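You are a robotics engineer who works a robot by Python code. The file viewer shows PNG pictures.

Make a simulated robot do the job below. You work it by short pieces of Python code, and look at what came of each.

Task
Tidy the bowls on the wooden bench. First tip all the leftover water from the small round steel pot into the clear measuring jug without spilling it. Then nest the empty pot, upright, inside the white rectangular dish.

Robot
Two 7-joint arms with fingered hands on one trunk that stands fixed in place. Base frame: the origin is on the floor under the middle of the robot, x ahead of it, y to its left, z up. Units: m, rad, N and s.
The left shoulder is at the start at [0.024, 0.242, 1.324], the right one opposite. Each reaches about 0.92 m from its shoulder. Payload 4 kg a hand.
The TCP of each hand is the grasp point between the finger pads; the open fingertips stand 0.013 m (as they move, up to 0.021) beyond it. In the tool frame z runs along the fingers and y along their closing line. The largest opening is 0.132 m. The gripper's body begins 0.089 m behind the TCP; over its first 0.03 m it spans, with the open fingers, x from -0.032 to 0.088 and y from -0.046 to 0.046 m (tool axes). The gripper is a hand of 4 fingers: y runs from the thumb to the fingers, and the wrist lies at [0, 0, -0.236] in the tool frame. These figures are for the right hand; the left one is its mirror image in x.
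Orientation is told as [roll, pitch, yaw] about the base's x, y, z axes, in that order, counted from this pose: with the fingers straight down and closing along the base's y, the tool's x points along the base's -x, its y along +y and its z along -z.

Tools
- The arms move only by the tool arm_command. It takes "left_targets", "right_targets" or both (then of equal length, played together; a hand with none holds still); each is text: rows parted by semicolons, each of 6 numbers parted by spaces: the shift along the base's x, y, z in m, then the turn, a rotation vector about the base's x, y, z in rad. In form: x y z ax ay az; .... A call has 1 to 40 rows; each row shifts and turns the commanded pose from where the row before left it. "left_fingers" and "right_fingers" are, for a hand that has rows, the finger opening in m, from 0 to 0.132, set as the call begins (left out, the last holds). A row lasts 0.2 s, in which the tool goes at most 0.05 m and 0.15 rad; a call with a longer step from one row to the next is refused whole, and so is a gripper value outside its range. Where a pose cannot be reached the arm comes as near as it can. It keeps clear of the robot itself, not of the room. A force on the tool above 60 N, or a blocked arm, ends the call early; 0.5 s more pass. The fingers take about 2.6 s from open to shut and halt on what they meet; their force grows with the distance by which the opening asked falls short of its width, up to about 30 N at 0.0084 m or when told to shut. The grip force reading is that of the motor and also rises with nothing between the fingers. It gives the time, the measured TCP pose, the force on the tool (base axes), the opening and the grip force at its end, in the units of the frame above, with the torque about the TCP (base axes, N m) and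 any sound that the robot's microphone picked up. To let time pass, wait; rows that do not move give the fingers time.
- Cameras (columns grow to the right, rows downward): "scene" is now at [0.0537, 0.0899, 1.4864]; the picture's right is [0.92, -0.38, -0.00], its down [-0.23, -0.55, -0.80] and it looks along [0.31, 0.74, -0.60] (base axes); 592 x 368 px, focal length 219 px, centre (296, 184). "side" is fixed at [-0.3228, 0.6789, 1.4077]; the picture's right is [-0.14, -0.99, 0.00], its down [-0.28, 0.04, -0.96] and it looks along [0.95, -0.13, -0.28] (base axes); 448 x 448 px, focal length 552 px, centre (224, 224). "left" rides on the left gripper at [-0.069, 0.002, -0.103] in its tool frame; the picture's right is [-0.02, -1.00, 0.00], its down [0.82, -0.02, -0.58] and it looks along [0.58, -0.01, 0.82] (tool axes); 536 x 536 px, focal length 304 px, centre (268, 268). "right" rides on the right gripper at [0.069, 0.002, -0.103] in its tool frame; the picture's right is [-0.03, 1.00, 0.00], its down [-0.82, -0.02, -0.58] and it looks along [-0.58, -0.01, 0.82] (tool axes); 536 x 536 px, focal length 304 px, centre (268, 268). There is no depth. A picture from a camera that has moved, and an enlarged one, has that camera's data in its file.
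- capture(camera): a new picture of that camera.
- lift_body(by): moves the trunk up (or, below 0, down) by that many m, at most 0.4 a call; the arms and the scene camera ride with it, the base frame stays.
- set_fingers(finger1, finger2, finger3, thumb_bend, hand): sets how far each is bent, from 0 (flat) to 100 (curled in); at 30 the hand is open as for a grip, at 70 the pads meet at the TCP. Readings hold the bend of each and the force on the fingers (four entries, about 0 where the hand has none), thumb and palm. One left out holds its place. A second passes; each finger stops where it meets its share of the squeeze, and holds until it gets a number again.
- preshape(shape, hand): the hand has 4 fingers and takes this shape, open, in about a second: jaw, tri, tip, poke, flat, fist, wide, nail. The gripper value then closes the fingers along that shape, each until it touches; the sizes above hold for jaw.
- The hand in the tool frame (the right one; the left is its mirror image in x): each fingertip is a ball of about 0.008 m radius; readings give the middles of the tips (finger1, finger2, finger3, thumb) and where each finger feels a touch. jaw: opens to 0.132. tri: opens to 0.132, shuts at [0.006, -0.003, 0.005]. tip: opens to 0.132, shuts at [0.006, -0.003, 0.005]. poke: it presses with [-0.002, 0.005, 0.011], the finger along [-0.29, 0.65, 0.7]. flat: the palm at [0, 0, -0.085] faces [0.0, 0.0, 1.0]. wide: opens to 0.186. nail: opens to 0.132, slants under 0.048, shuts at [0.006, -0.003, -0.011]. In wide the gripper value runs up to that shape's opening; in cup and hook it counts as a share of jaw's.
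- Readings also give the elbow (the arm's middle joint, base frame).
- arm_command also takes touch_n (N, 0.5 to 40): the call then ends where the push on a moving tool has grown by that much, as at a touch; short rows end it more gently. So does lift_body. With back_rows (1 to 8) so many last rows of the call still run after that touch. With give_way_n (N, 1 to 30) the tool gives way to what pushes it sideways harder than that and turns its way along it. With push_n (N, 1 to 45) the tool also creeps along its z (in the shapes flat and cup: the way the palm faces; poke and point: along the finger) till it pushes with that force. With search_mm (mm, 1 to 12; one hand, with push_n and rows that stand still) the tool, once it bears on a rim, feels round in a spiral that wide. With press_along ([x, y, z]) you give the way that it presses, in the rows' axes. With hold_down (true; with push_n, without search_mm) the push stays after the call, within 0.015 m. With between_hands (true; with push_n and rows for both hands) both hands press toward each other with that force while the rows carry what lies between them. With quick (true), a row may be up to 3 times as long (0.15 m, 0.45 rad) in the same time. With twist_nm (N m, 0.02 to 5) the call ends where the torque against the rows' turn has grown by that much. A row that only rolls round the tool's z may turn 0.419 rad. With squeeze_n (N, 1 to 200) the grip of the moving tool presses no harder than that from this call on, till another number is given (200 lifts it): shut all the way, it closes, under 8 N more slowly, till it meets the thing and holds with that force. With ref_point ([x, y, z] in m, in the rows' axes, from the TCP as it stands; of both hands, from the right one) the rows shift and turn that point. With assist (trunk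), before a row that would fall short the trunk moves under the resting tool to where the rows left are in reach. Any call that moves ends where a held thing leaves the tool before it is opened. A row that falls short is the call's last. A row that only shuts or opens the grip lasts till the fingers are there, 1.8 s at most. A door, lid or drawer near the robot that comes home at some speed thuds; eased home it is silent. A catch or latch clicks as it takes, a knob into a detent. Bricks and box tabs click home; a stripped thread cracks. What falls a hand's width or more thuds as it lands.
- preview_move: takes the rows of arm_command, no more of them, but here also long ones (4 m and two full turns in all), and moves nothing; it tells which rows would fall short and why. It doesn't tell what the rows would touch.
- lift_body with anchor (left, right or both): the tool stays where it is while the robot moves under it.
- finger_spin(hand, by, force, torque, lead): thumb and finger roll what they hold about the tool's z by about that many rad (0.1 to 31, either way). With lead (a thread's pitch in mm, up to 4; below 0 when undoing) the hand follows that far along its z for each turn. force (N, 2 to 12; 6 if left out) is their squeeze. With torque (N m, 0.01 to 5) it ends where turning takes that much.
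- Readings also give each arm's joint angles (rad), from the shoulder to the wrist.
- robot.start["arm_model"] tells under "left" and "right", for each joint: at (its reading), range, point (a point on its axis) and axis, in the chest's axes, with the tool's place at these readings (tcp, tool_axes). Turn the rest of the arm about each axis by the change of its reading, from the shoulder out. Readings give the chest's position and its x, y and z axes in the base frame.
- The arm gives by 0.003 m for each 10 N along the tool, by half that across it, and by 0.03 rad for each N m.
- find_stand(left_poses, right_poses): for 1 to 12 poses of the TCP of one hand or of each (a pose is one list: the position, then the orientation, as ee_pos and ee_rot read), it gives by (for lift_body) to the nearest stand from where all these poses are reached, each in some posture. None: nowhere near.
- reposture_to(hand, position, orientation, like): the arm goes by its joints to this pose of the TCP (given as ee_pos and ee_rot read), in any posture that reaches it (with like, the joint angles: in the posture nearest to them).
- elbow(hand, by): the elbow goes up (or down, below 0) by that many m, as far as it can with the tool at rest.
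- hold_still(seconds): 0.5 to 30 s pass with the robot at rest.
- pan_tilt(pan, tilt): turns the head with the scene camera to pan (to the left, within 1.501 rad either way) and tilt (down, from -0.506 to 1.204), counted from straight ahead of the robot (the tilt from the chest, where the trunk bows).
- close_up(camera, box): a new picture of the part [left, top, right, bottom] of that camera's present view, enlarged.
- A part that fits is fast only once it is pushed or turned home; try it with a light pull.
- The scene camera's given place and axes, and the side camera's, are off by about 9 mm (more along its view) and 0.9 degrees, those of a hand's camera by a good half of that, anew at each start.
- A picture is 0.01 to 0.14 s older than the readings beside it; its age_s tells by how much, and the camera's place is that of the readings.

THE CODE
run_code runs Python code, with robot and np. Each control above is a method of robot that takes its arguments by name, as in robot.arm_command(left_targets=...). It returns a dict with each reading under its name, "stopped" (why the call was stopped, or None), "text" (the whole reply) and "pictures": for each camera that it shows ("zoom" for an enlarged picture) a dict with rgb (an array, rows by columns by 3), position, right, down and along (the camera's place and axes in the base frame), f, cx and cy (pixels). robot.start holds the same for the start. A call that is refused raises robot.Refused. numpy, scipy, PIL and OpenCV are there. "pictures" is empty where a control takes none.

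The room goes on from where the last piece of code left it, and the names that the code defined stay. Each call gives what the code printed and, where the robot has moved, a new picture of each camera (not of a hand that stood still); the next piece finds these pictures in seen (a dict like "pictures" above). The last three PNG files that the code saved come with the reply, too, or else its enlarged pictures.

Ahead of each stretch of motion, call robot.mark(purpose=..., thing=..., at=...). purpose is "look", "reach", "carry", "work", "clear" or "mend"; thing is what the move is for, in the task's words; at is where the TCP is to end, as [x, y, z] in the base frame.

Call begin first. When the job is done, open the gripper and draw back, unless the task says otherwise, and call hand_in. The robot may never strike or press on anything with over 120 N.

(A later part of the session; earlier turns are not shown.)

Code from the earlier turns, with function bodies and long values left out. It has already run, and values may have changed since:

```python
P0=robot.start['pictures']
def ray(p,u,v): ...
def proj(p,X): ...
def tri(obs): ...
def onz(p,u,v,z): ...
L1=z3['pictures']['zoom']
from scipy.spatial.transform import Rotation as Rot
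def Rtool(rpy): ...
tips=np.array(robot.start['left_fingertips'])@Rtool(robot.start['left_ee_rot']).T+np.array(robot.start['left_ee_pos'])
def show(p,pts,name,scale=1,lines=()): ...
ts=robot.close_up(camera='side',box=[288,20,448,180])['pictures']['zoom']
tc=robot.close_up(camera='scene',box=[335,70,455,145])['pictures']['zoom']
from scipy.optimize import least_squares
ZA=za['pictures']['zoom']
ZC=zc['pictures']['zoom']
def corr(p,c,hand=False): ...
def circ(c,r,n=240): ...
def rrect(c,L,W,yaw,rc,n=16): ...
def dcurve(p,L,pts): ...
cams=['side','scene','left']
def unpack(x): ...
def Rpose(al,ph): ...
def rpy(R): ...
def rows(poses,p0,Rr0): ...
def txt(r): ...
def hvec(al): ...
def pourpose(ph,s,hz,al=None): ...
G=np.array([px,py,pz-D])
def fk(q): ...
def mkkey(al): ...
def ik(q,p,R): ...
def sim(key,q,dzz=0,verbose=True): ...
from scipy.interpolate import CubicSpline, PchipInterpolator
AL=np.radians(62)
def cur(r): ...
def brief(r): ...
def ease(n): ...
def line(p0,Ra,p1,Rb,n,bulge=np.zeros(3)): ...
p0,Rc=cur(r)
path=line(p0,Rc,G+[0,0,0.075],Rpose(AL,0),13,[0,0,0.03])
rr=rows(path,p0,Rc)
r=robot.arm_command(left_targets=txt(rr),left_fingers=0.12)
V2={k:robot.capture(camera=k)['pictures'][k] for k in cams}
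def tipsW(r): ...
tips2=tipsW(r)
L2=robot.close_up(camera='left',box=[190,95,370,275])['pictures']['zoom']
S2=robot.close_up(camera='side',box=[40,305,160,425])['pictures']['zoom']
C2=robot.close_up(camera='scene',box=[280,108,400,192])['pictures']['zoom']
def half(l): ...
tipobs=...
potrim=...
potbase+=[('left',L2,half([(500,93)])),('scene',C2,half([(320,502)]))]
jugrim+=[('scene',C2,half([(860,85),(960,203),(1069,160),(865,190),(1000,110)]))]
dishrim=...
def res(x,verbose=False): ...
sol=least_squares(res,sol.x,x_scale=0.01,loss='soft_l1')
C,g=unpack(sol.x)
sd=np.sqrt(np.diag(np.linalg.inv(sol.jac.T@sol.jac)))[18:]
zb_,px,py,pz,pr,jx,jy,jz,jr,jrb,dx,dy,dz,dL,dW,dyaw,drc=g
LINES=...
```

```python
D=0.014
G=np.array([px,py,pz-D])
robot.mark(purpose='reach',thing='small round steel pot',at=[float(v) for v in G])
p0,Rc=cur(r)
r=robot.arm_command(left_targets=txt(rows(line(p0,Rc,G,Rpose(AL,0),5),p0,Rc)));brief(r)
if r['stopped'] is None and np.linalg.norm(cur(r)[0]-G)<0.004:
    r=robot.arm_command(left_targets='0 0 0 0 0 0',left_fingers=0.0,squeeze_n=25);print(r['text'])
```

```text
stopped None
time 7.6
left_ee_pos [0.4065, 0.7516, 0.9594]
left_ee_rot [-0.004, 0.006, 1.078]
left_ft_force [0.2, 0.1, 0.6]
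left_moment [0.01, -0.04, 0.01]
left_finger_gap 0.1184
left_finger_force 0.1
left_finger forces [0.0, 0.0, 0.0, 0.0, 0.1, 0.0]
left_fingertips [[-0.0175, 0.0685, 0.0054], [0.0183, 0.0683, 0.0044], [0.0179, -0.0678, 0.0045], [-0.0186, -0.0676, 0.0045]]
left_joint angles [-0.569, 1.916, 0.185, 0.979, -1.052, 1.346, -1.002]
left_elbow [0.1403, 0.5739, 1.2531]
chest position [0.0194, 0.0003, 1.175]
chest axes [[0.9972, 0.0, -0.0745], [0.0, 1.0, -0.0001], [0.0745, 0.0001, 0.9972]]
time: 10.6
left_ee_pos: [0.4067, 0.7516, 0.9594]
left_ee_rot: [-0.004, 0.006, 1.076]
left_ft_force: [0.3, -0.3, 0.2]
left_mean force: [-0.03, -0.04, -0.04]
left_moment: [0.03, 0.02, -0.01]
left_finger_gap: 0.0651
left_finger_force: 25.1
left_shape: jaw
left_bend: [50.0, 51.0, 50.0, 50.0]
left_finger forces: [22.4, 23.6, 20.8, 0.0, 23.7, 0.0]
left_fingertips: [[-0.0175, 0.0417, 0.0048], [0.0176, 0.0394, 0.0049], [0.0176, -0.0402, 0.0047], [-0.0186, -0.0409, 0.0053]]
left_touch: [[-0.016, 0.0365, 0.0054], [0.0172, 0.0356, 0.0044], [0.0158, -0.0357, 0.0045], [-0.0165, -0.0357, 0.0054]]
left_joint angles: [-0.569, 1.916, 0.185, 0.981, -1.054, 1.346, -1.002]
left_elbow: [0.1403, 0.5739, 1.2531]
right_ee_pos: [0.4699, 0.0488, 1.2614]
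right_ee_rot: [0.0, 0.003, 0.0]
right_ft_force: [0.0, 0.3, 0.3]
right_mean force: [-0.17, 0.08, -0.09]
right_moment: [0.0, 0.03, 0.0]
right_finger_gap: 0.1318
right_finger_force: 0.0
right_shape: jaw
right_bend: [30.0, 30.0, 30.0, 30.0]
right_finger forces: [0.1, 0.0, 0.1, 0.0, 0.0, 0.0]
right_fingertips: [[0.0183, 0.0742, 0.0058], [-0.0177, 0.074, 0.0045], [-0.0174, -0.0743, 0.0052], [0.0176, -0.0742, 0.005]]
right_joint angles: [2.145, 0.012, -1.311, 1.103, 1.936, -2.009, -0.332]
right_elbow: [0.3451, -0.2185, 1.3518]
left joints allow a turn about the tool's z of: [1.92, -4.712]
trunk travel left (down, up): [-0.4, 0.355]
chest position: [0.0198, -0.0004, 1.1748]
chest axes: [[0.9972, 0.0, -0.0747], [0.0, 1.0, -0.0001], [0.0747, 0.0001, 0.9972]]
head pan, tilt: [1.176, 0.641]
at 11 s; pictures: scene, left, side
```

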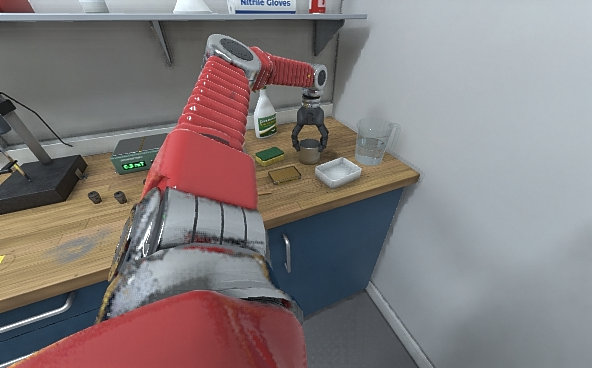

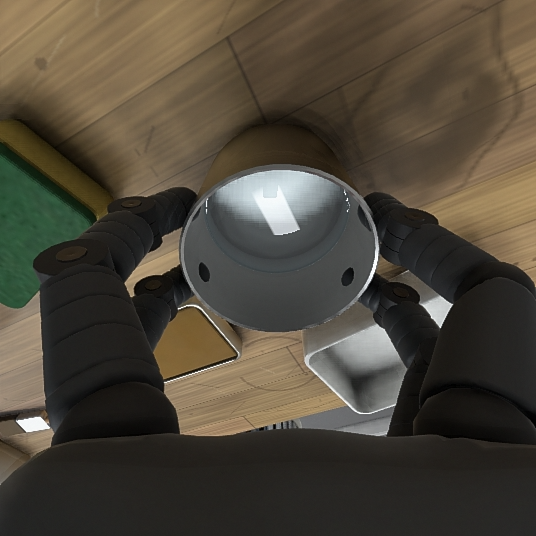

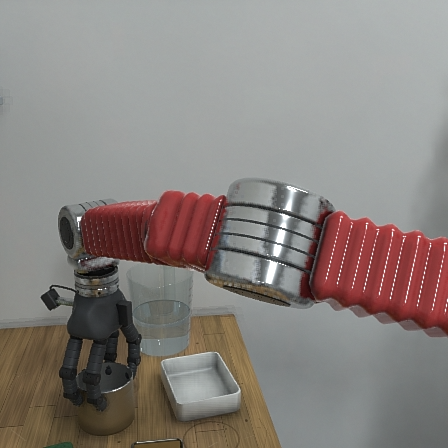

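```python
rG=r;pG,RG=cur(r)
V3={k:robot.capture(camera=k)['pictures'][k] for k in cams}
# pot rim centre in the tool frame
q=corr(V3['left'],C['left'])
f=lambda c:dcurve(q,circ(c,pr),[(179.5,245),(381,245),(280,164),(280,331)])
s=least_squares(f,[px,py,pz],x_scale=0.01);print(s.x,s.fun,RG.T@(s.x-pG))
cT=RG.T@(s.x-pG);D=-cT[2];H=pz-zb_
# spill angle
ri=pr-0.002;dep=0.9245-zb_-0.0025;Hin=H-0.0025;V=np.pi*ri*ri*dep;print('ml',V*1e6)
xs=np.linspace(-ri,ri,400)
for ph in(40,45,50,55,60,65,70,75,80,85,90):
    hgt=np.clip(Hin-(ri-xs)*np.tan(np.radians(min(ph,89.9))),0,None);print(ph,round((hgt*2*np.sqrt(ri*ri-xs*xs)).sum()*(xs[1]-xs[0])*1e6),end=' | ')
print()
a=np.linspace(0,2*np.pi,60)
POT=np.array([[cT[0]+pr*np.cos(t),cT[1]+pr*np.sin(t),z-D] for t in a for z in np.linspace(0,H,16)])
HAND=np.array([[0.035,y,z] for y in np.linspace(-0.046,0.046,10) for z in np.linspace(-0.138,-0.085,10)]+[[0.045*np.cos(t),0.045*np.sin(t),z] for t in a for z in np.linspace(-0.28,-0.138,12)]+[[0.029,sy*y,z] for sy in(1,-1) for y in(0.035,0.05,0.065) for z in np.linspace(-0.085,0.013,12)])
JR=np.r_[circ([jx,jy,jz],jr,90),[[jx+t*np.cos(-0.25),jy+t*np.sin(-0.25),jz+0.002] for t in np.linspace(0.06,0.1,8)],[[jx-0.07*np.cos(-0.25),jy-0.07*np.sin(-0.25),jz]]]
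from scipy.spatial import cKDTree
T=cKDTree(JR)
def clear(p,R): return T.query(POT@R.T+p)[0].min(),T.query(HAND@R.T+p)[0].min(),(POT@R.T+p)[:,2].min()-jz,(POT@R.T+p)[:,0].max()
lipT=cT+[pr,0,0]
def pourpose(ph,s,hz,al=None):
    al=AL if al is None else al
    R=Rpose(al,np.radians(ph));lip=np.array([jx,jy,jz+hz])+s*hvec(al)
    return lip-R@lipT,R
PK=np.array([(35,-0.002,0.072),(45,0.008,0.062),(52,0.012,0.056),(60,0.014,0.048),(70,0.014,0.038),(80,0.013,0.031),(90,0.011,0.03),(100,0.008,0.036),(108,0.006,0.044)])
for k in PK: print(k,np.round(pourpose(*k)[0],3),np.round(clear(*pourpose(*k)),3))
PS=PchipInterpolator(PK[:,0],PK[:,1:])
def pp_(ph): return pourpose(ph,*PS(ph))
# carry
pE=pp_(35)[0]
KP=np.array([np.r_[pG,0],np.r_[pG+[0.002,0,0.05],0],[0.44,0.742,1.085,3],[0.51,0.722,1.128,12],[0.58,0.705,1.135,25],np.r_[pE,35]])
u=np.r_[0,np.cumsum(np.linalg.norm(np.diff(KP[:,:3],axis=0),axis=1))];u/=u[-1]
cs_=PchipInterpolator(u,KP)
n=20;tt=0.5*(1-np.cos(np.pi*np.linspace(0,1,n+1)[1:]))*0.85+0.15*np.linspace(0,1,n+1)[1:]
carry=[(v[:3],Rpose(AL,np.radians(v[3]))) for v in cs_(tt)]
for (p,R),v in zip(carry,cs_(tt)): print(np.round(v,3),np.round(clear(p,R),3))
allp=carry+[pp_(ph) for ph in np.linspace(40,108,15)]
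print(robot.preview_move(left_targets=txt(rows(allp,pG,RG)))['text'])
```

```text
[0.4099337  0.75247226 0.97014343] [ 0.13151681  0.12815902 -0.13509589 -0.18939435] [-0.00223867 -0.00247468 -0.01074724]
ml 120.1458466588158
40 184 | 45 155 | 50 126 | 55 101 | 60 78 | 65 58 | 70 41 | 75 27 | 80 15 | 85 5 | 90 0 | 
[ 3.5e+01 -2.0e-03  7.2e-02] [0.634 0.695 1.13 ] [0.017 0.056 0.011 0.693]
[4.5e+01 8.0e-03 6.2e-02] [0.637 0.701 1.126] [0.01  0.052 0.01  0.7  ]
[5.2e+01 1.2e-02 5.6e-02] [0.638 0.702 1.124] [0.015 0.049 0.01  0.702]
[6.0e+01 1.4e-02 4.8e-02] [0.637 0.701 1.121] [0.019 0.044 0.011 0.703]
[7.0e+01 1.4e-02 3.8e-02] [0.635 0.696 1.115] [0.02  0.039 0.013 0.702]
[8.0e+01 1.3e-02 3.1e-02] [0.632 0.69  1.112] [0.023 0.036 0.018 0.699]
[9.0e+01 1.1e-02 3.0e-02] [0.628 0.683 1.113] [0.03  0.034 0.03  0.695]
[1.0e+02 8.0e-03 3.6e-02] [0.623 0.674 1.12 ] [0.045 0.027 0.036 0.69 ]
[1.08e+02 6.00e-03 4.40e-02] [0.619 0.667 1.128] [0.059 0.025 0.044 0.686]
[0.407 0.752 0.964 0.   ] [ 0.138  0.103 -0.144  0.451]
[0.407 0.752 0.972 0.   ] [ 0.134  0.102 -0.136  0.451]
[0.407 0.752 0.984 0.   ] [ 0.129  0.102 -0.125  0.451]
[0.408 0.752 0.998 0.   ] [ 0.123  0.101 -0.11   0.452]
[0.409 0.752 1.015 0.022] [ 0.118  0.1   -0.093  0.453]
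[0.414 0.75  1.035 0.399] [ 0.112  0.095 -0.073  0.458]
[0.423 0.747 1.057 1.237] [ 0.103  0.086 -0.052  0.467]
[0.435 0.744 1.077 2.431] [ 0.091  0.076 -0.032  0.48 ]
[0.449 0.739 1.094 3.956] [ 0.076  0.068 -0.016  0.495]
[0.469 0.733 1.11  6.383] [ 0.057  0.063 -0.002  0.516]
[0.492 0.727 1.123 9.461] [0.039 0.063 0.009 0.541]
[ 0.515  0.721  1.129 12.814] [0.027 0.065 0.014 0.565]
[ 0.538  0.715  1.132 16.841] [0.02  0.067 0.016 0.59 ]
[ 0.56   0.71   1.134 21.099] [0.017 0.07  0.017 0.614]
[ 0.579  0.705  1.135 24.899] [0.017 0.072 0.017 0.635]
[ 0.597  0.702  1.134 28.06 ] [0.018 0.066 0.016 0.653]
[ 0.611  0.699  1.133 30.7  ] [0.018 0.063 0.014 0.669]
[ 0.622  0.697  1.132 32.762] [0.018 0.059 0.013 0.68 ]
[ 0.63   0.696  1.131 34.204] [0.018 0.057 0.012 0.689]
[ 0.634  0.695  1.13  35.   ] [0.017 0.056 0.011 0.693]
every row is in reach
left fingertips at the last pose, as now bent (base frame): [[0.583, 0.685, 1.147], [0.59, 0.694, 1.113], [0.66, 0.657, 1.113], [0.656, 0.646, 1.149]]
at 11 s; pictures: scene, side
```

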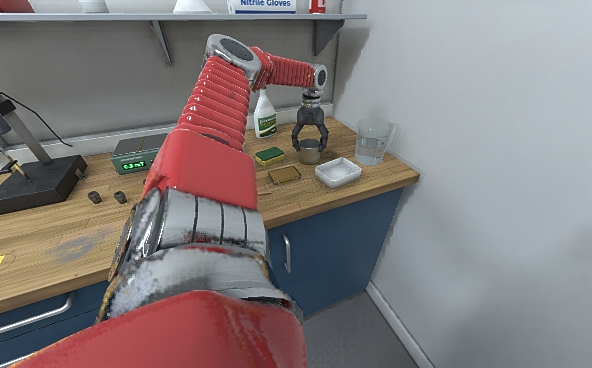

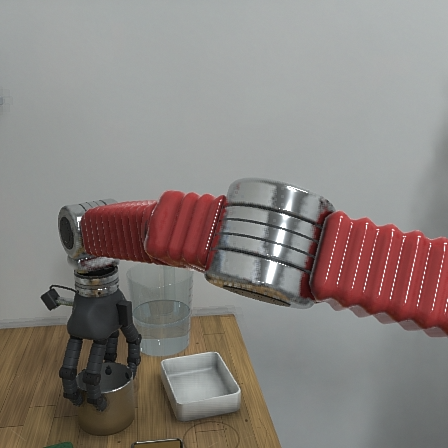

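```python
cT=np.array([-0.0008,-0.0008,-D]);lipT=cT+[pr,0,0]
PK[:,2]+=np.array([0.005,0.005,0.005,0.004,0.003,0.002,0,0,0]);PS=PchipInterpolator(PK[:,0],PK[:,1:])
pE=pp_(35)[0]
KP=np.array([np.r_[pG,0],np.r_[pG+[0.002,0,0.05],0],[0.438,0.743,1.09,3],[0.51,0.722,1.135,12],[0.58,0.705,1.14,25],np.r_[pE,35]])
u=np.r_[0,np.cumsum(np.linalg.norm(np.diff(KP[:,:3],axis=0),axis=1))];u/=u[-1]
cs_=PchipInterpolator(u,KP)
n=22;t_=np.linspace(0,1,n+1)[1:];tt=0.5*(1-np.cos(np.pi*t_))*0.85+0.15*t_
carry=[(v[:3],Rpose(AL,np.radians(v[3]))) for v in cs_(tt)]
rr=rows(carry,pG,RG)
pv=robot.preview_move(left_targets=txt(rr))['text'];print(pv)
if pv.startswith('every'):
    robot.mark(purpose='carry',thing='small round steel pot with the leftover water',at=[float(v) for v in pE])
    r=robot.arm_command(left_targets=txt(rr));brief(r);print(pE,rpy(carry[-1][1]))
    V4={k:robot.capture(camera=k)['pictures'][k] for k in cams}
    p,R=cur(r)
    RIM=circ(cT,pr)@R.T+p;lip=p+R@lipT
    LL=LINES[2:]+[RIM,np.array([lip,[lip[0],lip[1],0.97]])]
    show(corr(V4['left'],C['left']),[],'a.png',2,LL)
    C4=robot.close_up(camera='scene',box=[320,70,440,180])['pictures']['zoom'];show(corr(C4,C['scene']),[],'b.png',2,LL)
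    S4=robot.close_up(camera='side',box=[70,170,260,360])['pictures']['zoom'];show(corr(S4,C['side']),[],'c.png',2,LL)
```

```text
every row is in reach
left fingertips at the last pose, as now bent (base frame): [[0.608, 0.729, 1.142], [0.595, 0.702, 1.121], [0.666, 0.665, 1.121], [0.681, 0.691, 1.143]]
stopped None
time 16.2
left_ee_pos [0.6368, 0.6956, 1.1357]
left_ee_rot [-0.009, -0.607, 1.094]
left_ft_force [-0.3, -0.3, -3.3]
left_moment [-0.03, 0.01, -0.01]
left_finger_gap 0.065
left_finger_force 24.6
left_finger forces [22.5, 24.6, 22.1, 0.0, 24.1, 0.0]
left_fingertips [[-0.0175, 0.0417, 0.0048], [0.0176, 0.0394, 0.0049], [0.0176, -0.0402, 0.0047], [-0.0186, -0.0409, 0.0053]]
left_joint angles [-0.761, 2.44, 0.272, 0.834, -1.148, 1.07, -0.62]
left_elbow [0.2627, 0.4648, 1.3366]
chest position [0.0192, 0.0003, 1.1759]
chest axes [[0.9973, 0.0, -0.074], [0.0, 1.0, -0.0003], [0.074, 0.0003, 0.9973]]
[0.63613278 0.69523946 1.13568924] [ 1.11022302e-16 -6.10865238e-01  1.08210414e+00]
at 16 s; pictures: scene, left, side, a.png, b.png, c.png
```

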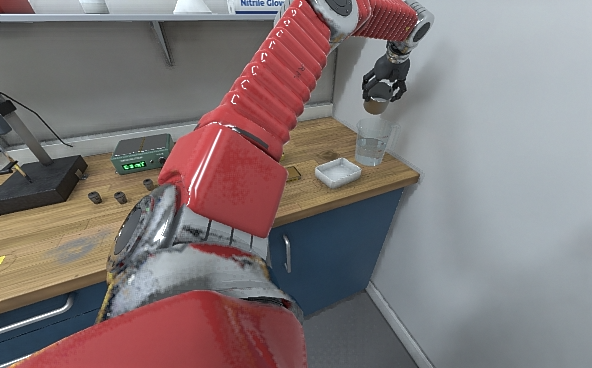

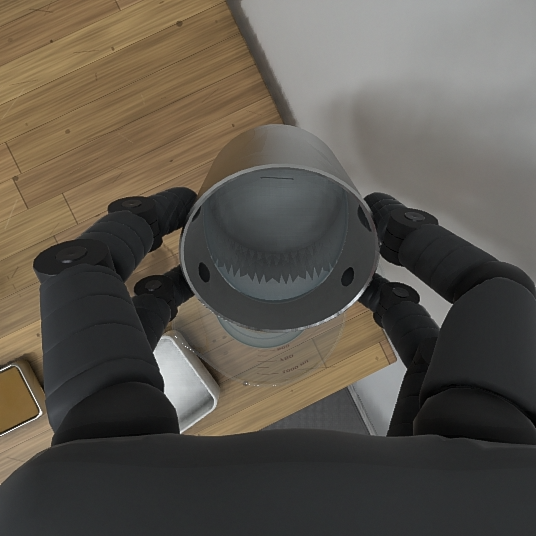

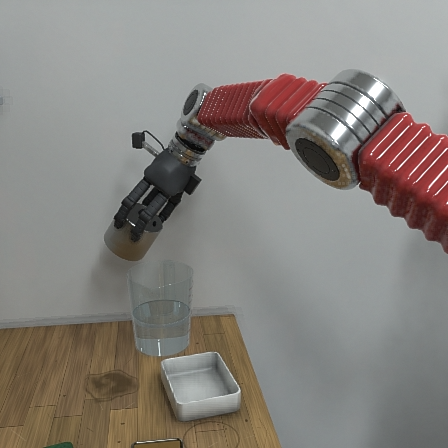

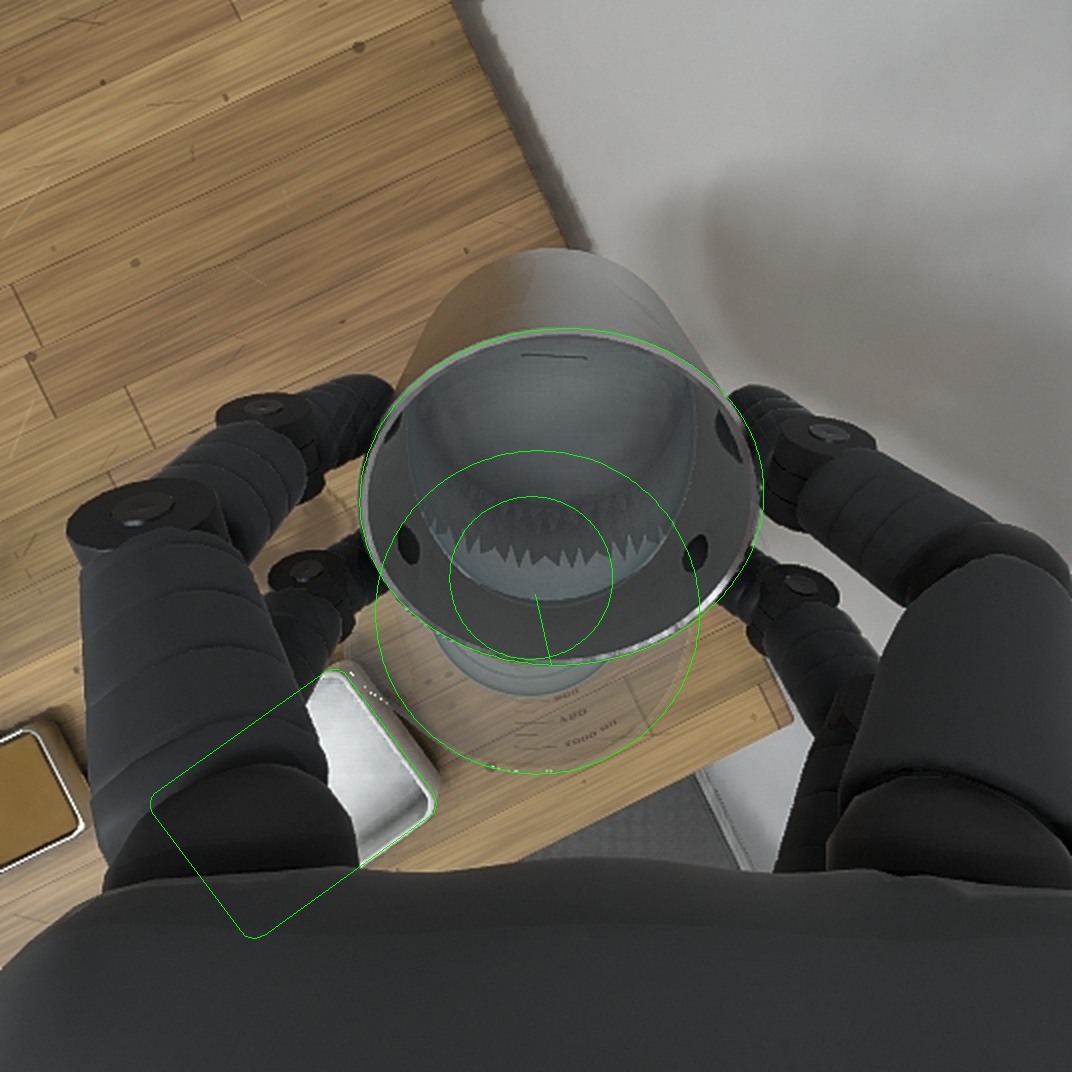

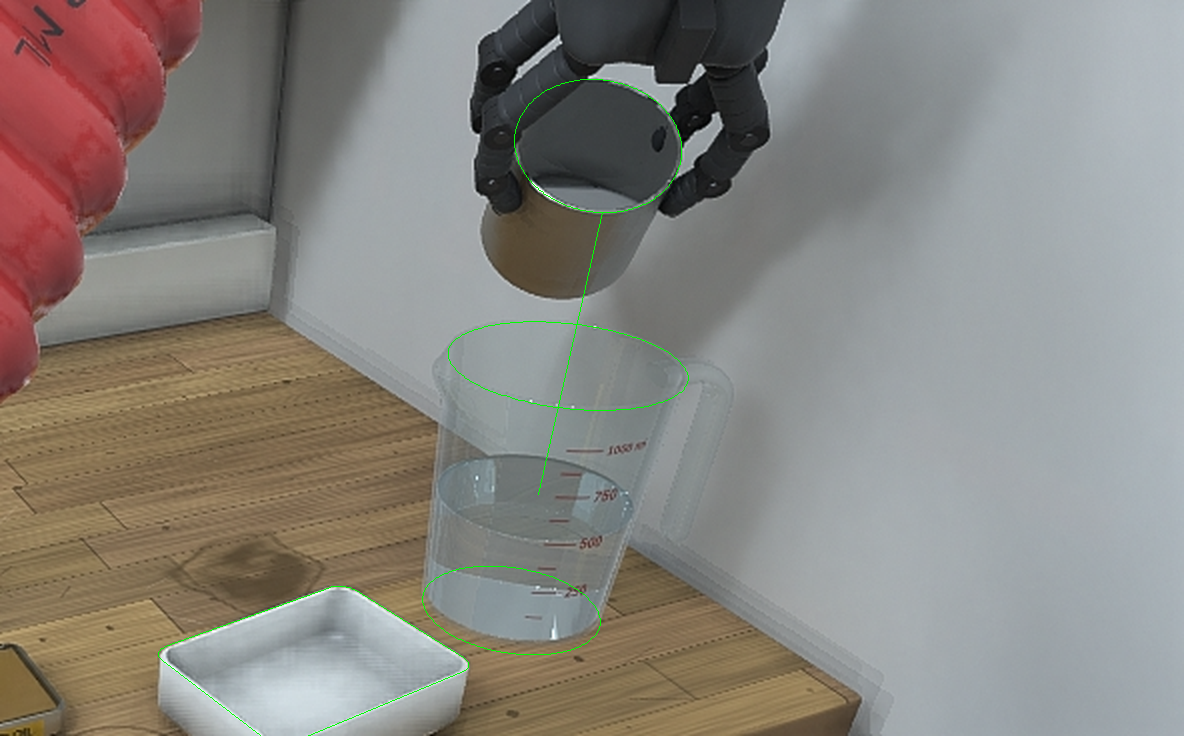

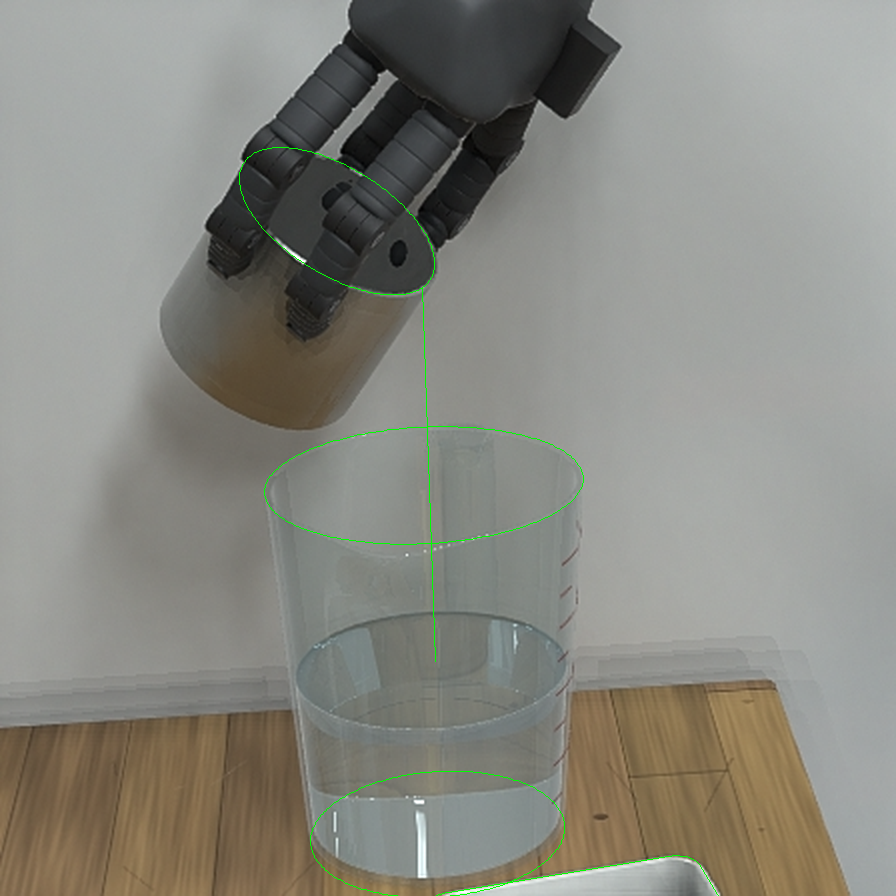

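```python
p,R=cur(r)
cs4,cc4=corr(S4,C['side']),corr(C4,C['scene'])
for uv in[(567,117),(620,46),(582,100)]:
    o,d=ray(cs4,uv[0]/2,uv[1]/2);oT=R.T@(o-p);dT=R.T@d
    print([np.round(oT+dT*(y-oT[1])/dT[1],3) for y in(0.008,-0.008)])
HAND=np.r_[HAND,[[0.052,y,z] for y in(-0.012,0,0.012) for z in np.linspace(-0.135,-0.088,10)]]
PK=np.array([(35,-0.002,0.077),(45,0.002,0.067),(52,0.004,0.060),(60,0.005,0.051),(70,0.007,0.041),(80,0.009,0.034),(90,0.010,0.034),(100,0.009,0.044),(106,0.008,0.052)])
PS=PchipInterpolator(PK[:,0],PK[:,1:])
phs=np.r_[36.5,39,42,45,47.5,np.arange(49.7,80,2.2),81,84,87,90,93.5,97,100.5,103.5,105.3,106]
pour=[pp_(a) for a in phs]
print(len(pour),np.min([clear(*a)[:2] for a in pour],0))
rr=np.r_[rows(pour,*carry[-1]),np.zeros((8,6))]
pv=robot.preview_move(left_targets=txt(rr))['text'];print(pv)
if pv.startswith('every') and np.min([clear(*a)[:2] for a in pour])>0.011:
    robot.mark(purpose='work',thing='tip the leftover water from the steel pot into the measuring jug',at=[float(v) for v in pour[-1][0]])
    r=robot.arm_command(left_targets=txt(rr));brief(r);print(r.get('left_mean force'),pour[-1][0],rpy(pour[-1][1]))
    print('tilt',np.degrees(np.arccos(-cur(r)[1][2,2])))
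    robot.close_up(camera='left',box=[160,110,400,350]);robot.close_up(camera='scene',box=[300,80,440,190]);robot.close_up(camera='side',box=[60,200,290,430])
```

```text
[array([ 0.051,  0.008, -0.107]), array([ 0.048, -0.008, -0.099])]
[array([ 0.052,  0.008, -0.14 ]), array([ 0.049, -0.008, -0.134])]
[array([ 0.052,  0.008, -0.115]), array([ 0.049, -0.008, -0.108])]
29 [0.01552693 0.01901298]
every row is in reach
left fingertips at the last pose, as now bent (base frame): [[0.586, 0.687, 1.156], [0.592, 0.695, 1.122], [0.662, 0.658, 1.122], [0.658, 0.648, 1.158]]
stopped None
time 24.1
left_ee_pos [0.6223, 0.667, 1.1364]
left_ee_rot [-3.125, -1.295, -2.078]
left_ft_force [-0.4, 0.3, -1.0]
left_moment [-0.05, 0.02, -0.01]
left_finger_gap 0.0645
left_finger_force 24.8
left_finger forces [22.8, 25.3, 22.7, 0.0, 24.2, 0.0]
left_fingertips [[-0.0175, 0.0417, 0.0048], [0.0176, 0.0394, 0.0049], [0.0176, -0.0402, 0.0047], [-0.0186, -0.0409, 0.0053]]
left_joint angles [-0.887, 2.428, 0.136, 1.529, -2.838, 1.536, 0.904]
left_elbow [0.278, 0.4703, 1.3011]
chest position [0.0206, 0.0004, 1.1727]
chest axes [[0.9971, 0.0, -0.0757], [0.0, 1.0, -0.0002], [0.0757, 0.0002, 0.9971]]
[0.13, -0.22, -1.66] [0.62231985 0.66926113 1.13789082] [-3.14159265 -1.29154365 -2.05948852]
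tilt 105.79973344161513
at 24 s; pictures: scene, left, side, 066_zoom.png, 067_zoom.png, 068_zoom.png
```

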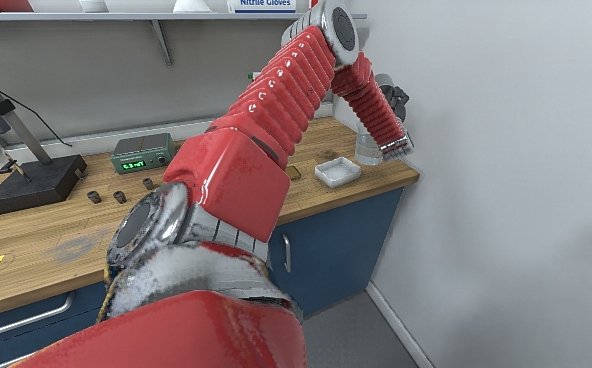

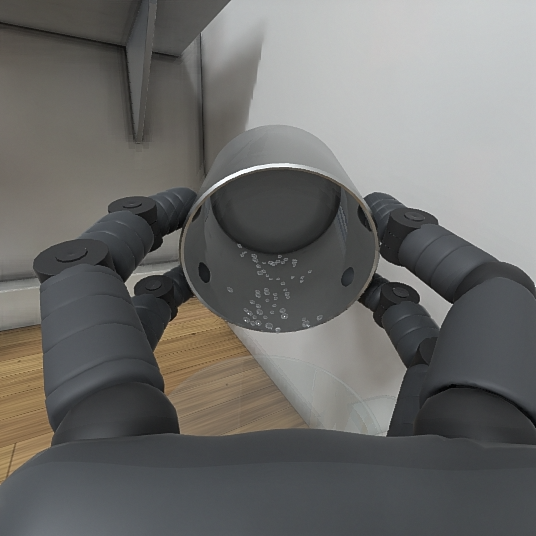

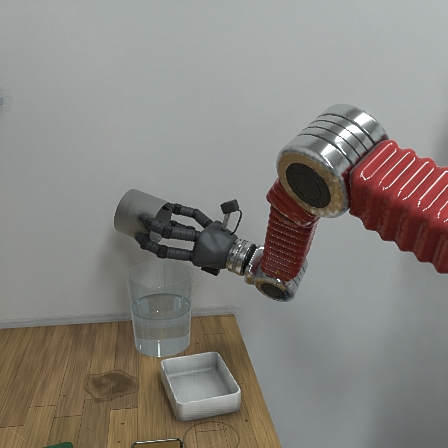

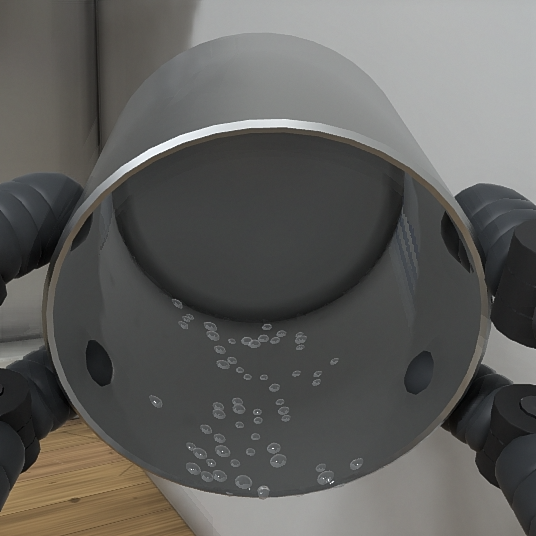

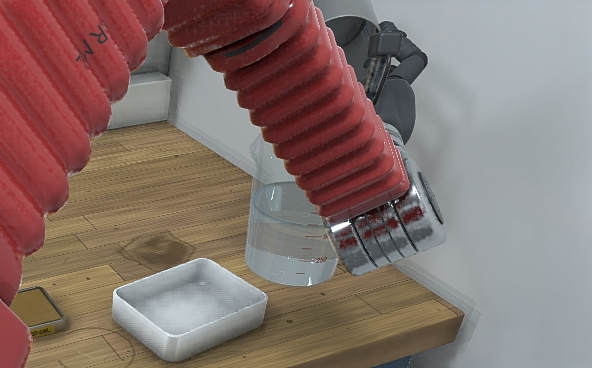

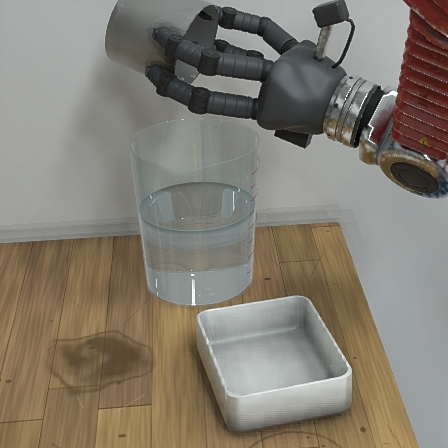

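```python
RU=Rpose(AL,0)
pH=np.array([dx,dy,dz+0.014+H-D])-RU@np.array([cT[0],cT[1],0])
KP=np.array([np.r_[pour[-1][0],106],np.r_[pourpose(85,0.003,0.052)[0],85],np.r_[pourpose(60,-0.012,0.064)[0],60],[0.575,0.655,1.145,36],[0.505,0.628,1.128,15],[0.46,0.614,1.075,3],np.r_[pH,0]])
dd=np.sqrt(np.linalg.norm(np.diff(KP[:,:3],axis=0),axis=1)**2+(0.22*np.radians(np.diff(KP[:,3])))**2)
u=np.r_[0,np.cumsum(dd)];u/=u[-1];cs_=PchipInterpolator(u,KP)
n=26;t_=np.linspace(0,1,n+1)[1:];tt=0.5*(1-np.cos(np.pi*t_))*0.7+0.3*t_
back=[(v[:3],Rpose(AL,np.radians(v[3]))) for v in cs_(tt)]
cl=np.array([clear(*a)[:2] for a in back]);print(np.round(cl.T,3))
rr=rows(back,*pour[-1]);print(np.linalg.norm(rr[:,:3],axis=1).max(),np.linalg.norm(rr[:,3:],axis=1).max())
pv=robot.preview_move(left_targets=txt(rr))['text'];print(pv)
if pv.startswith('every') and cl.min()>0.015:
    robot.mark(purpose='carry',thing='empty steel pot into the white rectangular dish',at=[float(pH[0]),float(pH[1]),float(zb_+0.004+H-D)])
    r=robot.arm_command(left_targets=txt(rr));brief(r);print(pH)
    V5={k:robot.capture(camera=k)['pictures'][k] for k in cams}
    p,R=cur(r)
    LL=LINES[2:]+[circ(cT,pr)@R.T+p,circ(cT+[0,0,H],pr)@R.T+p]
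    L5=robot.close_up(camera='left',box=[130,60,430,360])['pictures']['zoom'];show(corr(L5,C['left']),[],'a.png',2,LL)
    C5=robot.close_up(camera='scene',box=[285,125,395,195])['pictures']['zoom'];show(corr(C5,C['scene']),[],'b.png',2,LL)
    S5=robot.close_up(camera='side',box=[125,280,275,430])['pictures']['zoom'];show(corr(S5,C['side']),[],'c.png',2,LL)
```

```text
[[0.064 0.062 0.059 0.056 0.052 0.047 0.042 0.035 0.031 0.029 0.034 0.036
  0.032 0.026 0.025 0.027 0.028 0.027 0.036 0.051 0.061 0.067 0.071 0.074
  0.076 0.078]
 [0.021 0.025 0.029 0.035 0.042 0.051 0.058 0.058 0.059 0.06  0.064 0.069
  0.073 0.073 0.073 0.075 0.079 0.084 0.088 0.093 0.097 0.1   0.104 0.106
  0.107 0.107]]
0.021210761569378955 0.118300064244164
every row is in reach
left fingertips at the last pose, as now bent (base frame): [[0.42, 0.645, 1.007], [0.404, 0.612, 1.007], [0.475, 0.575, 1.007], [0.493, 0.607, 1.007]]
stopped None
time 29.8
left_ee_pos [0.4474, 0.6112, 1.0113]
left_ee_rot [0.001, 0.0, 1.089]
left_ft_force [-0.2, -0.6, -1.2]
left_moment [0.03, 0.05, 0.05]
left_finger_gap 0.0644
left_finger_force 24.8
left_finger forces [23.9, 26.3, 24.3, 0.0, 26.5, 0.0]
left_fingertips [[-0.0175, 0.0417, 0.0048], [0.0176, 0.0394, 0.0049], [0.0176, -0.0402, 0.0047], [-0.0178, -0.0409, 0.005]]
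left_joint angles [-0.384, 1.906, 0.335, 1.433, -1.255, 1.473, -0.508]
left_elbow [0.12, 0.5731, 1.2732]
chest position [0.0204, 0.0005, 1.1723]
chest axes [[0.9971, 0.0, -0.0757], [0.0, 1.0, -0.0002], [0.0757, 0.0002, 0.9971]]
[0.44799017 0.61089281 1.01244147]
at 30 s; pictures: scene, left, side, a.png, b.png, c.png
```

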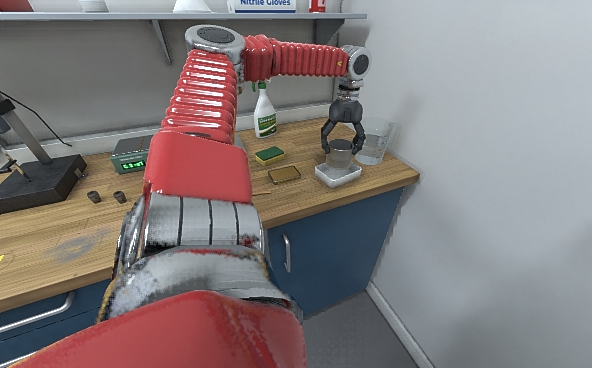

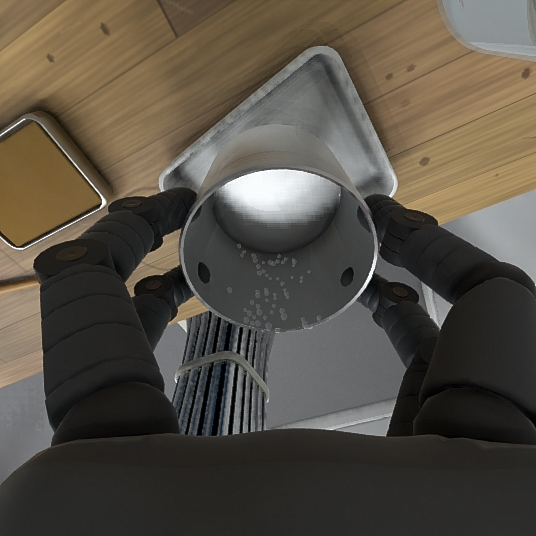

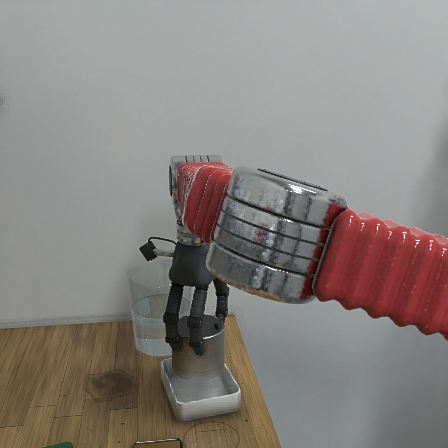

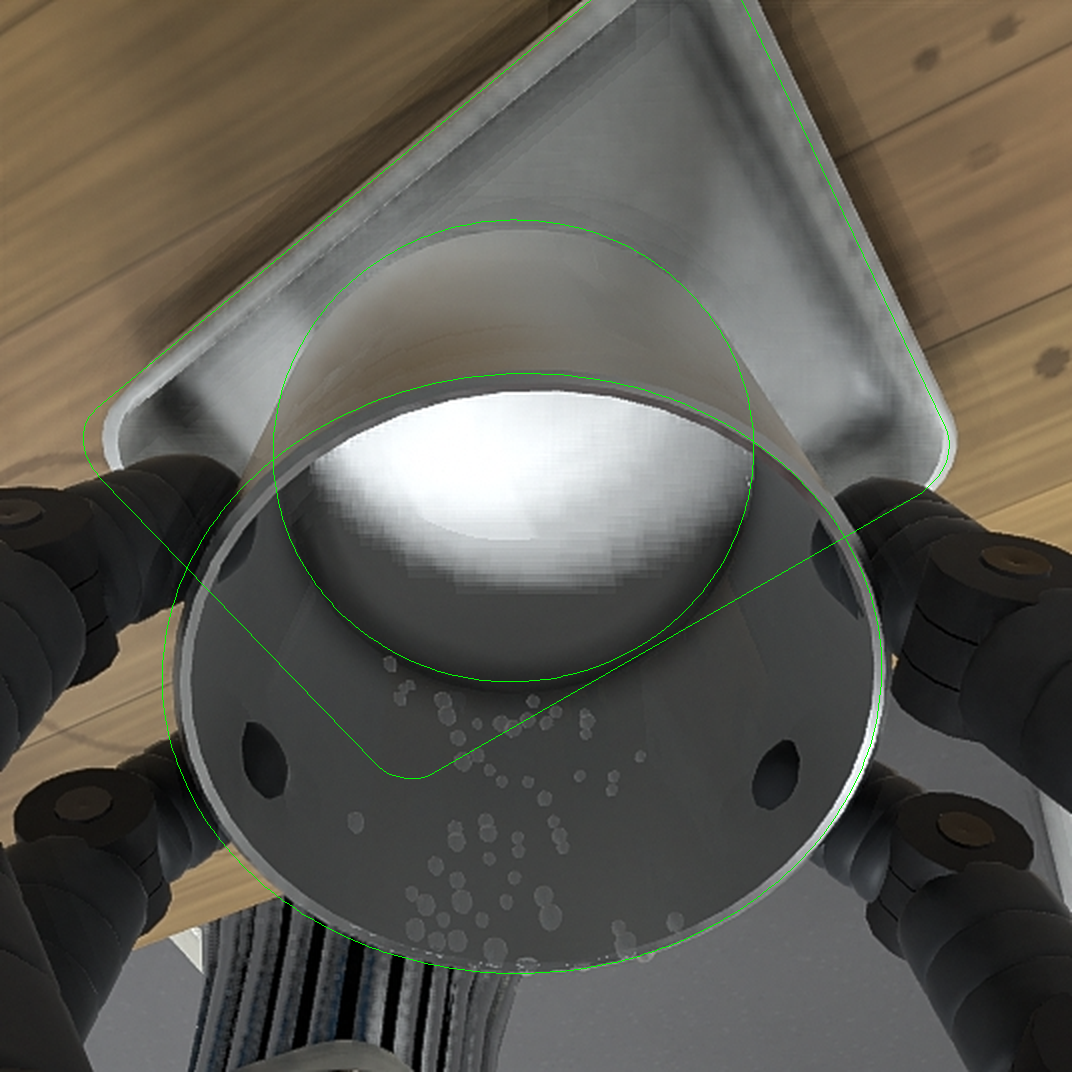

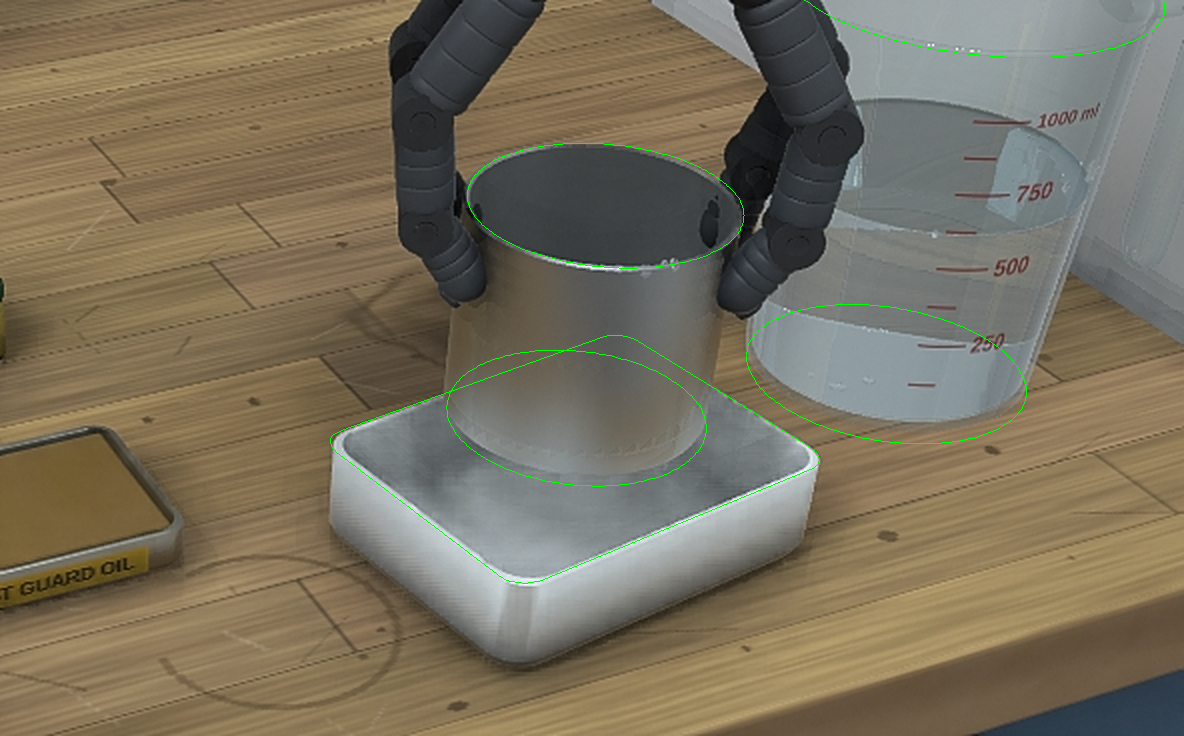

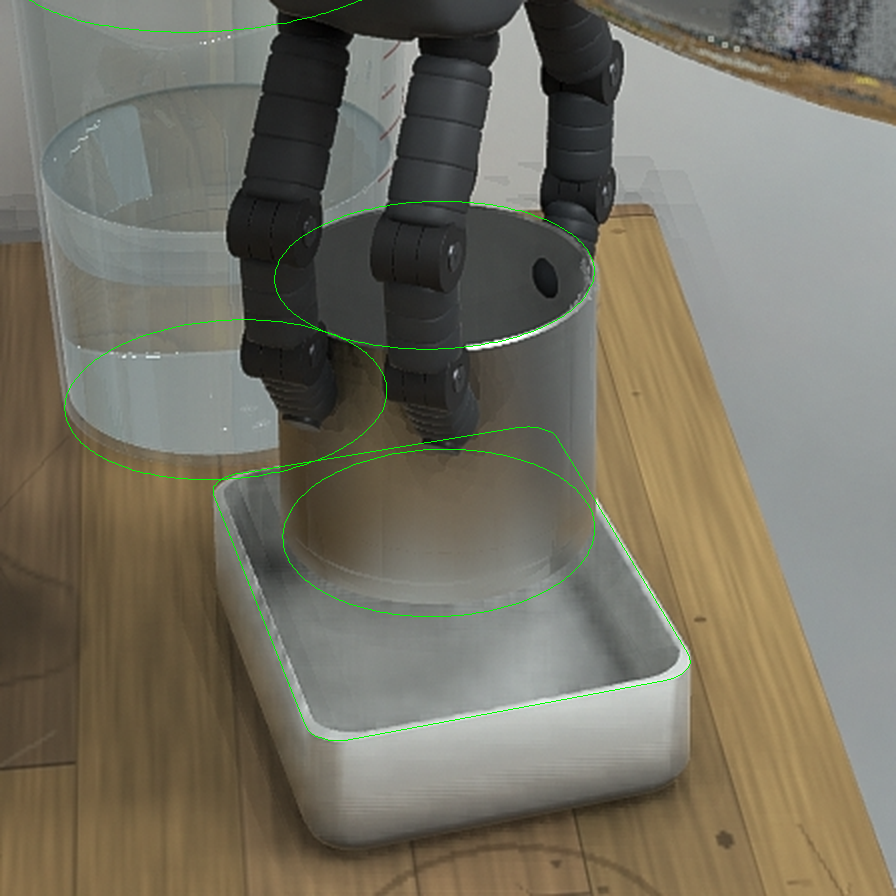

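```python
rr=np.array([[0.001,-0.0003,-0.012,0,0,0]]+[[0,0,-0.012,0,0,0]]*2+[[0,0,-0.004,0,0,0]]*5)
r=robot.arm_command(left_targets=txt(rr),touch_n=3);brief(r)
robot.close_up(camera='scene',box=[285,125,395,195]);robot.close_up(camera='side',box=[125,290,275,440])
```

```text
stopped stopped in row 8 (left hand): the force on the tool changed by as much as was asked; the commanded pose now lies on the row's line, as far along as the tool got
time 32.8
left_ee_pos [0.4471, 0.6091, 0.9648]
left_ee_rot [-0.001, 0.0, 1.089]
left_ft_force [-0.3, 0.6, -0.4]
left_moment [-0.01, -0.05, -0.03]
left_finger_gap 0.0643
left_finger_force 24.4
left_finger forces [23.9, 26.3, 24.4, 0.0, 26.4, 0.0]
left_fingertips [[-0.0175, 0.0417, 0.0048], [0.0176, 0.0394, 0.0049], [0.0176, -0.0402, 0.0047], [-0.0191, -0.0408, 0.0052]]
left_joint angles [-0.464, 1.888, 0.314, 1.457, -1.267, 1.363, -0.496]
left_elbow [0.126, 0.5754, 1.261]
chest position [0.0204, 0.0003, 1.1722]
chest axes [[0.9971, 0.0, -0.0757], [0.0, 1.0, 0.0], [0.0757, 0.0, 0.9971]]
at 33 s; pictures: scene, left, side, 080_zoom.png, 081_zoom.png
```

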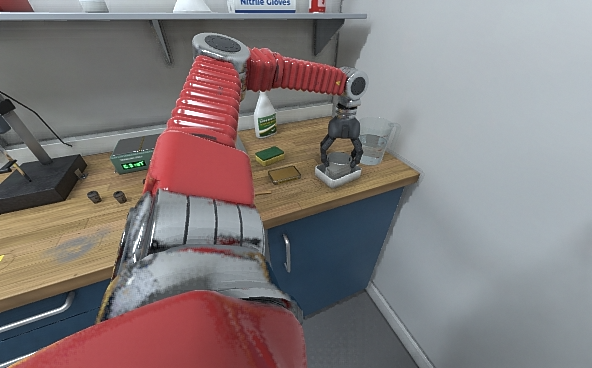

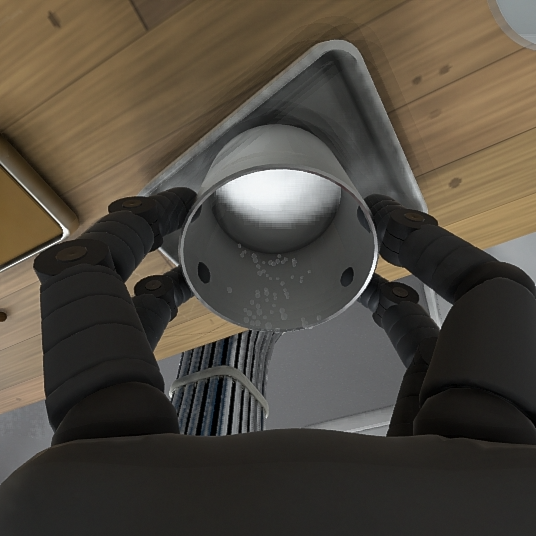

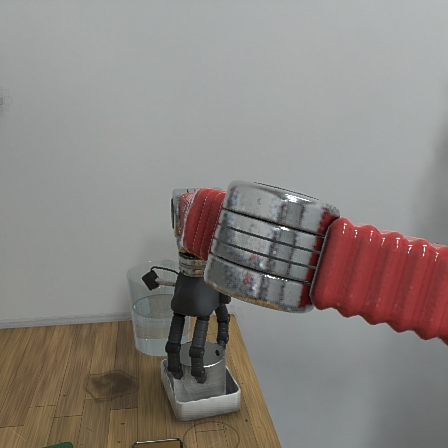

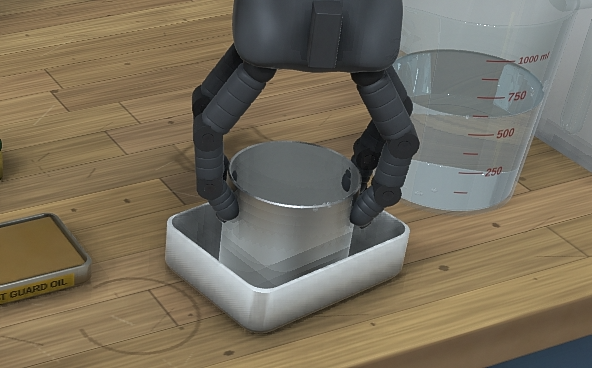

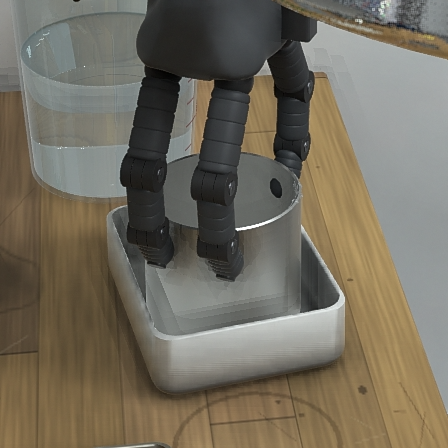

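```python
p0,Rc=cur(r);pF=np.array([0.39,0.50,1.17])
robot.mark(purpose='clear',thing='steel pot nested in the white rectangular dish',at=[float(v) for v in pF])
r=robot.arm_command(left_targets='0 0 0 0 0 0',left_fingers=0.105);brief(r)
if r['left_finger_gap']>0.095:
    KP=np.array([p0,p0+[0,0,0.06],[0.43,0.575,1.105],pF])
    u=np.r_[0,np.cumsum(np.linalg.norm(np.diff(KP,axis=0),axis=1))];u/=u[-1]
    path=[(v,Rc) for v in PchipInterpolator(u,KP)(ease(10))]
    rr=rows(path,p0,Rc);pv=robot.preview_move(left_targets=txt(rr))['text'];print(pv)
    if pv.startswith('every'):
        r=robot.arm_command(left_targets=txt(rr));brief(r)
        C6=robot.close_up(camera='scene',box=[270,108,410,196])['pictures']['zoom'];show(corr(C6,C['scene']),[],'a.png',2,[LINES[2],LINES[4]])
        S6=robot.close_up(camera='side',box=[60,240,268,448])['pictures']['zoom'];show(corr(S6,C['side']),[],'b.png',2,[LINES[2],LINES[4]])
```

```text
stopped None
time 37.9
left_ee_pos [0.4479, 0.6085, 0.9626]
left_ee_rot [0.001, -0.002, 1.089]
left_ft_force [0.8, 1.1, -0.3]
left_moment [-0.03, 0.06, 0.04]
left_finger_gap 0.1006
left_finger_force 0.0
left_finger forces [0.0, 0.0, 0.0, 0.0, 0.0, 0.0]
left_fingertips [[-0.0177, 0.0602, 0.0047], [0.0186, 0.0598, 0.0064], [0.0179, -0.0598, 0.0052], [-0.0196, -0.0604, 0.0054]]
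left_joint angles [-0.469, 1.892, 0.316, 1.454, -1.265, 1.361, -0.497]
left_elbow [0.1264, 0.5753, 1.2625]
chest position [0.0203, 0.0003, 1.1722]
chest axes [[0.9971, 0.0, -0.0757], [0.0, 1.0, -0.0001], [0.0757, 0.0001, 0.9971]]
every row is in reach
left fingertips at the last pose, as now bent (base frame): [[0.347, 0.544, 1.163], [0.33, 0.512, 1.162], [0.436, 0.456, 1.163], [0.453, 0.489, 1.163]]
stopped None
time 40.5
left_ee_pos [0.3909, 0.5, 1.1685]
left_ee_rot [-0.001, 0.002, 1.089]
left_ft_force [0.8, -0.2, -0.1]
left_moment [0.01, 0.02, 0.0]
left_finger_gap 0.1006
left_finger_force 0.1
left_finger forces [0.0, 0.0, 0.0, 0.1, 0.0, 0.1]
left_fingertips [[-0.0177, 0.0602, 0.0047], [0.0185, 0.0598, 0.0055], [0.0179, -0.0598, 0.0052], [-0.0196, -0.0604, 0.0054]]
left_joint angles [0.01, 1.993, 0.368, 1.705, -1.101, 1.782, -0.204]
left_elbow [0.0773, 0.5629, 1.3213]
chest position [0.0216, 0.0001, 1.1724]
chest axes [[0.9971, 0.0, -0.0763], [0.0, 1.0, -0.0001], [0.0763, 0.0001, 0.9971]]
at 41 s; pictures: scene, left, side, a.png, b.png
```

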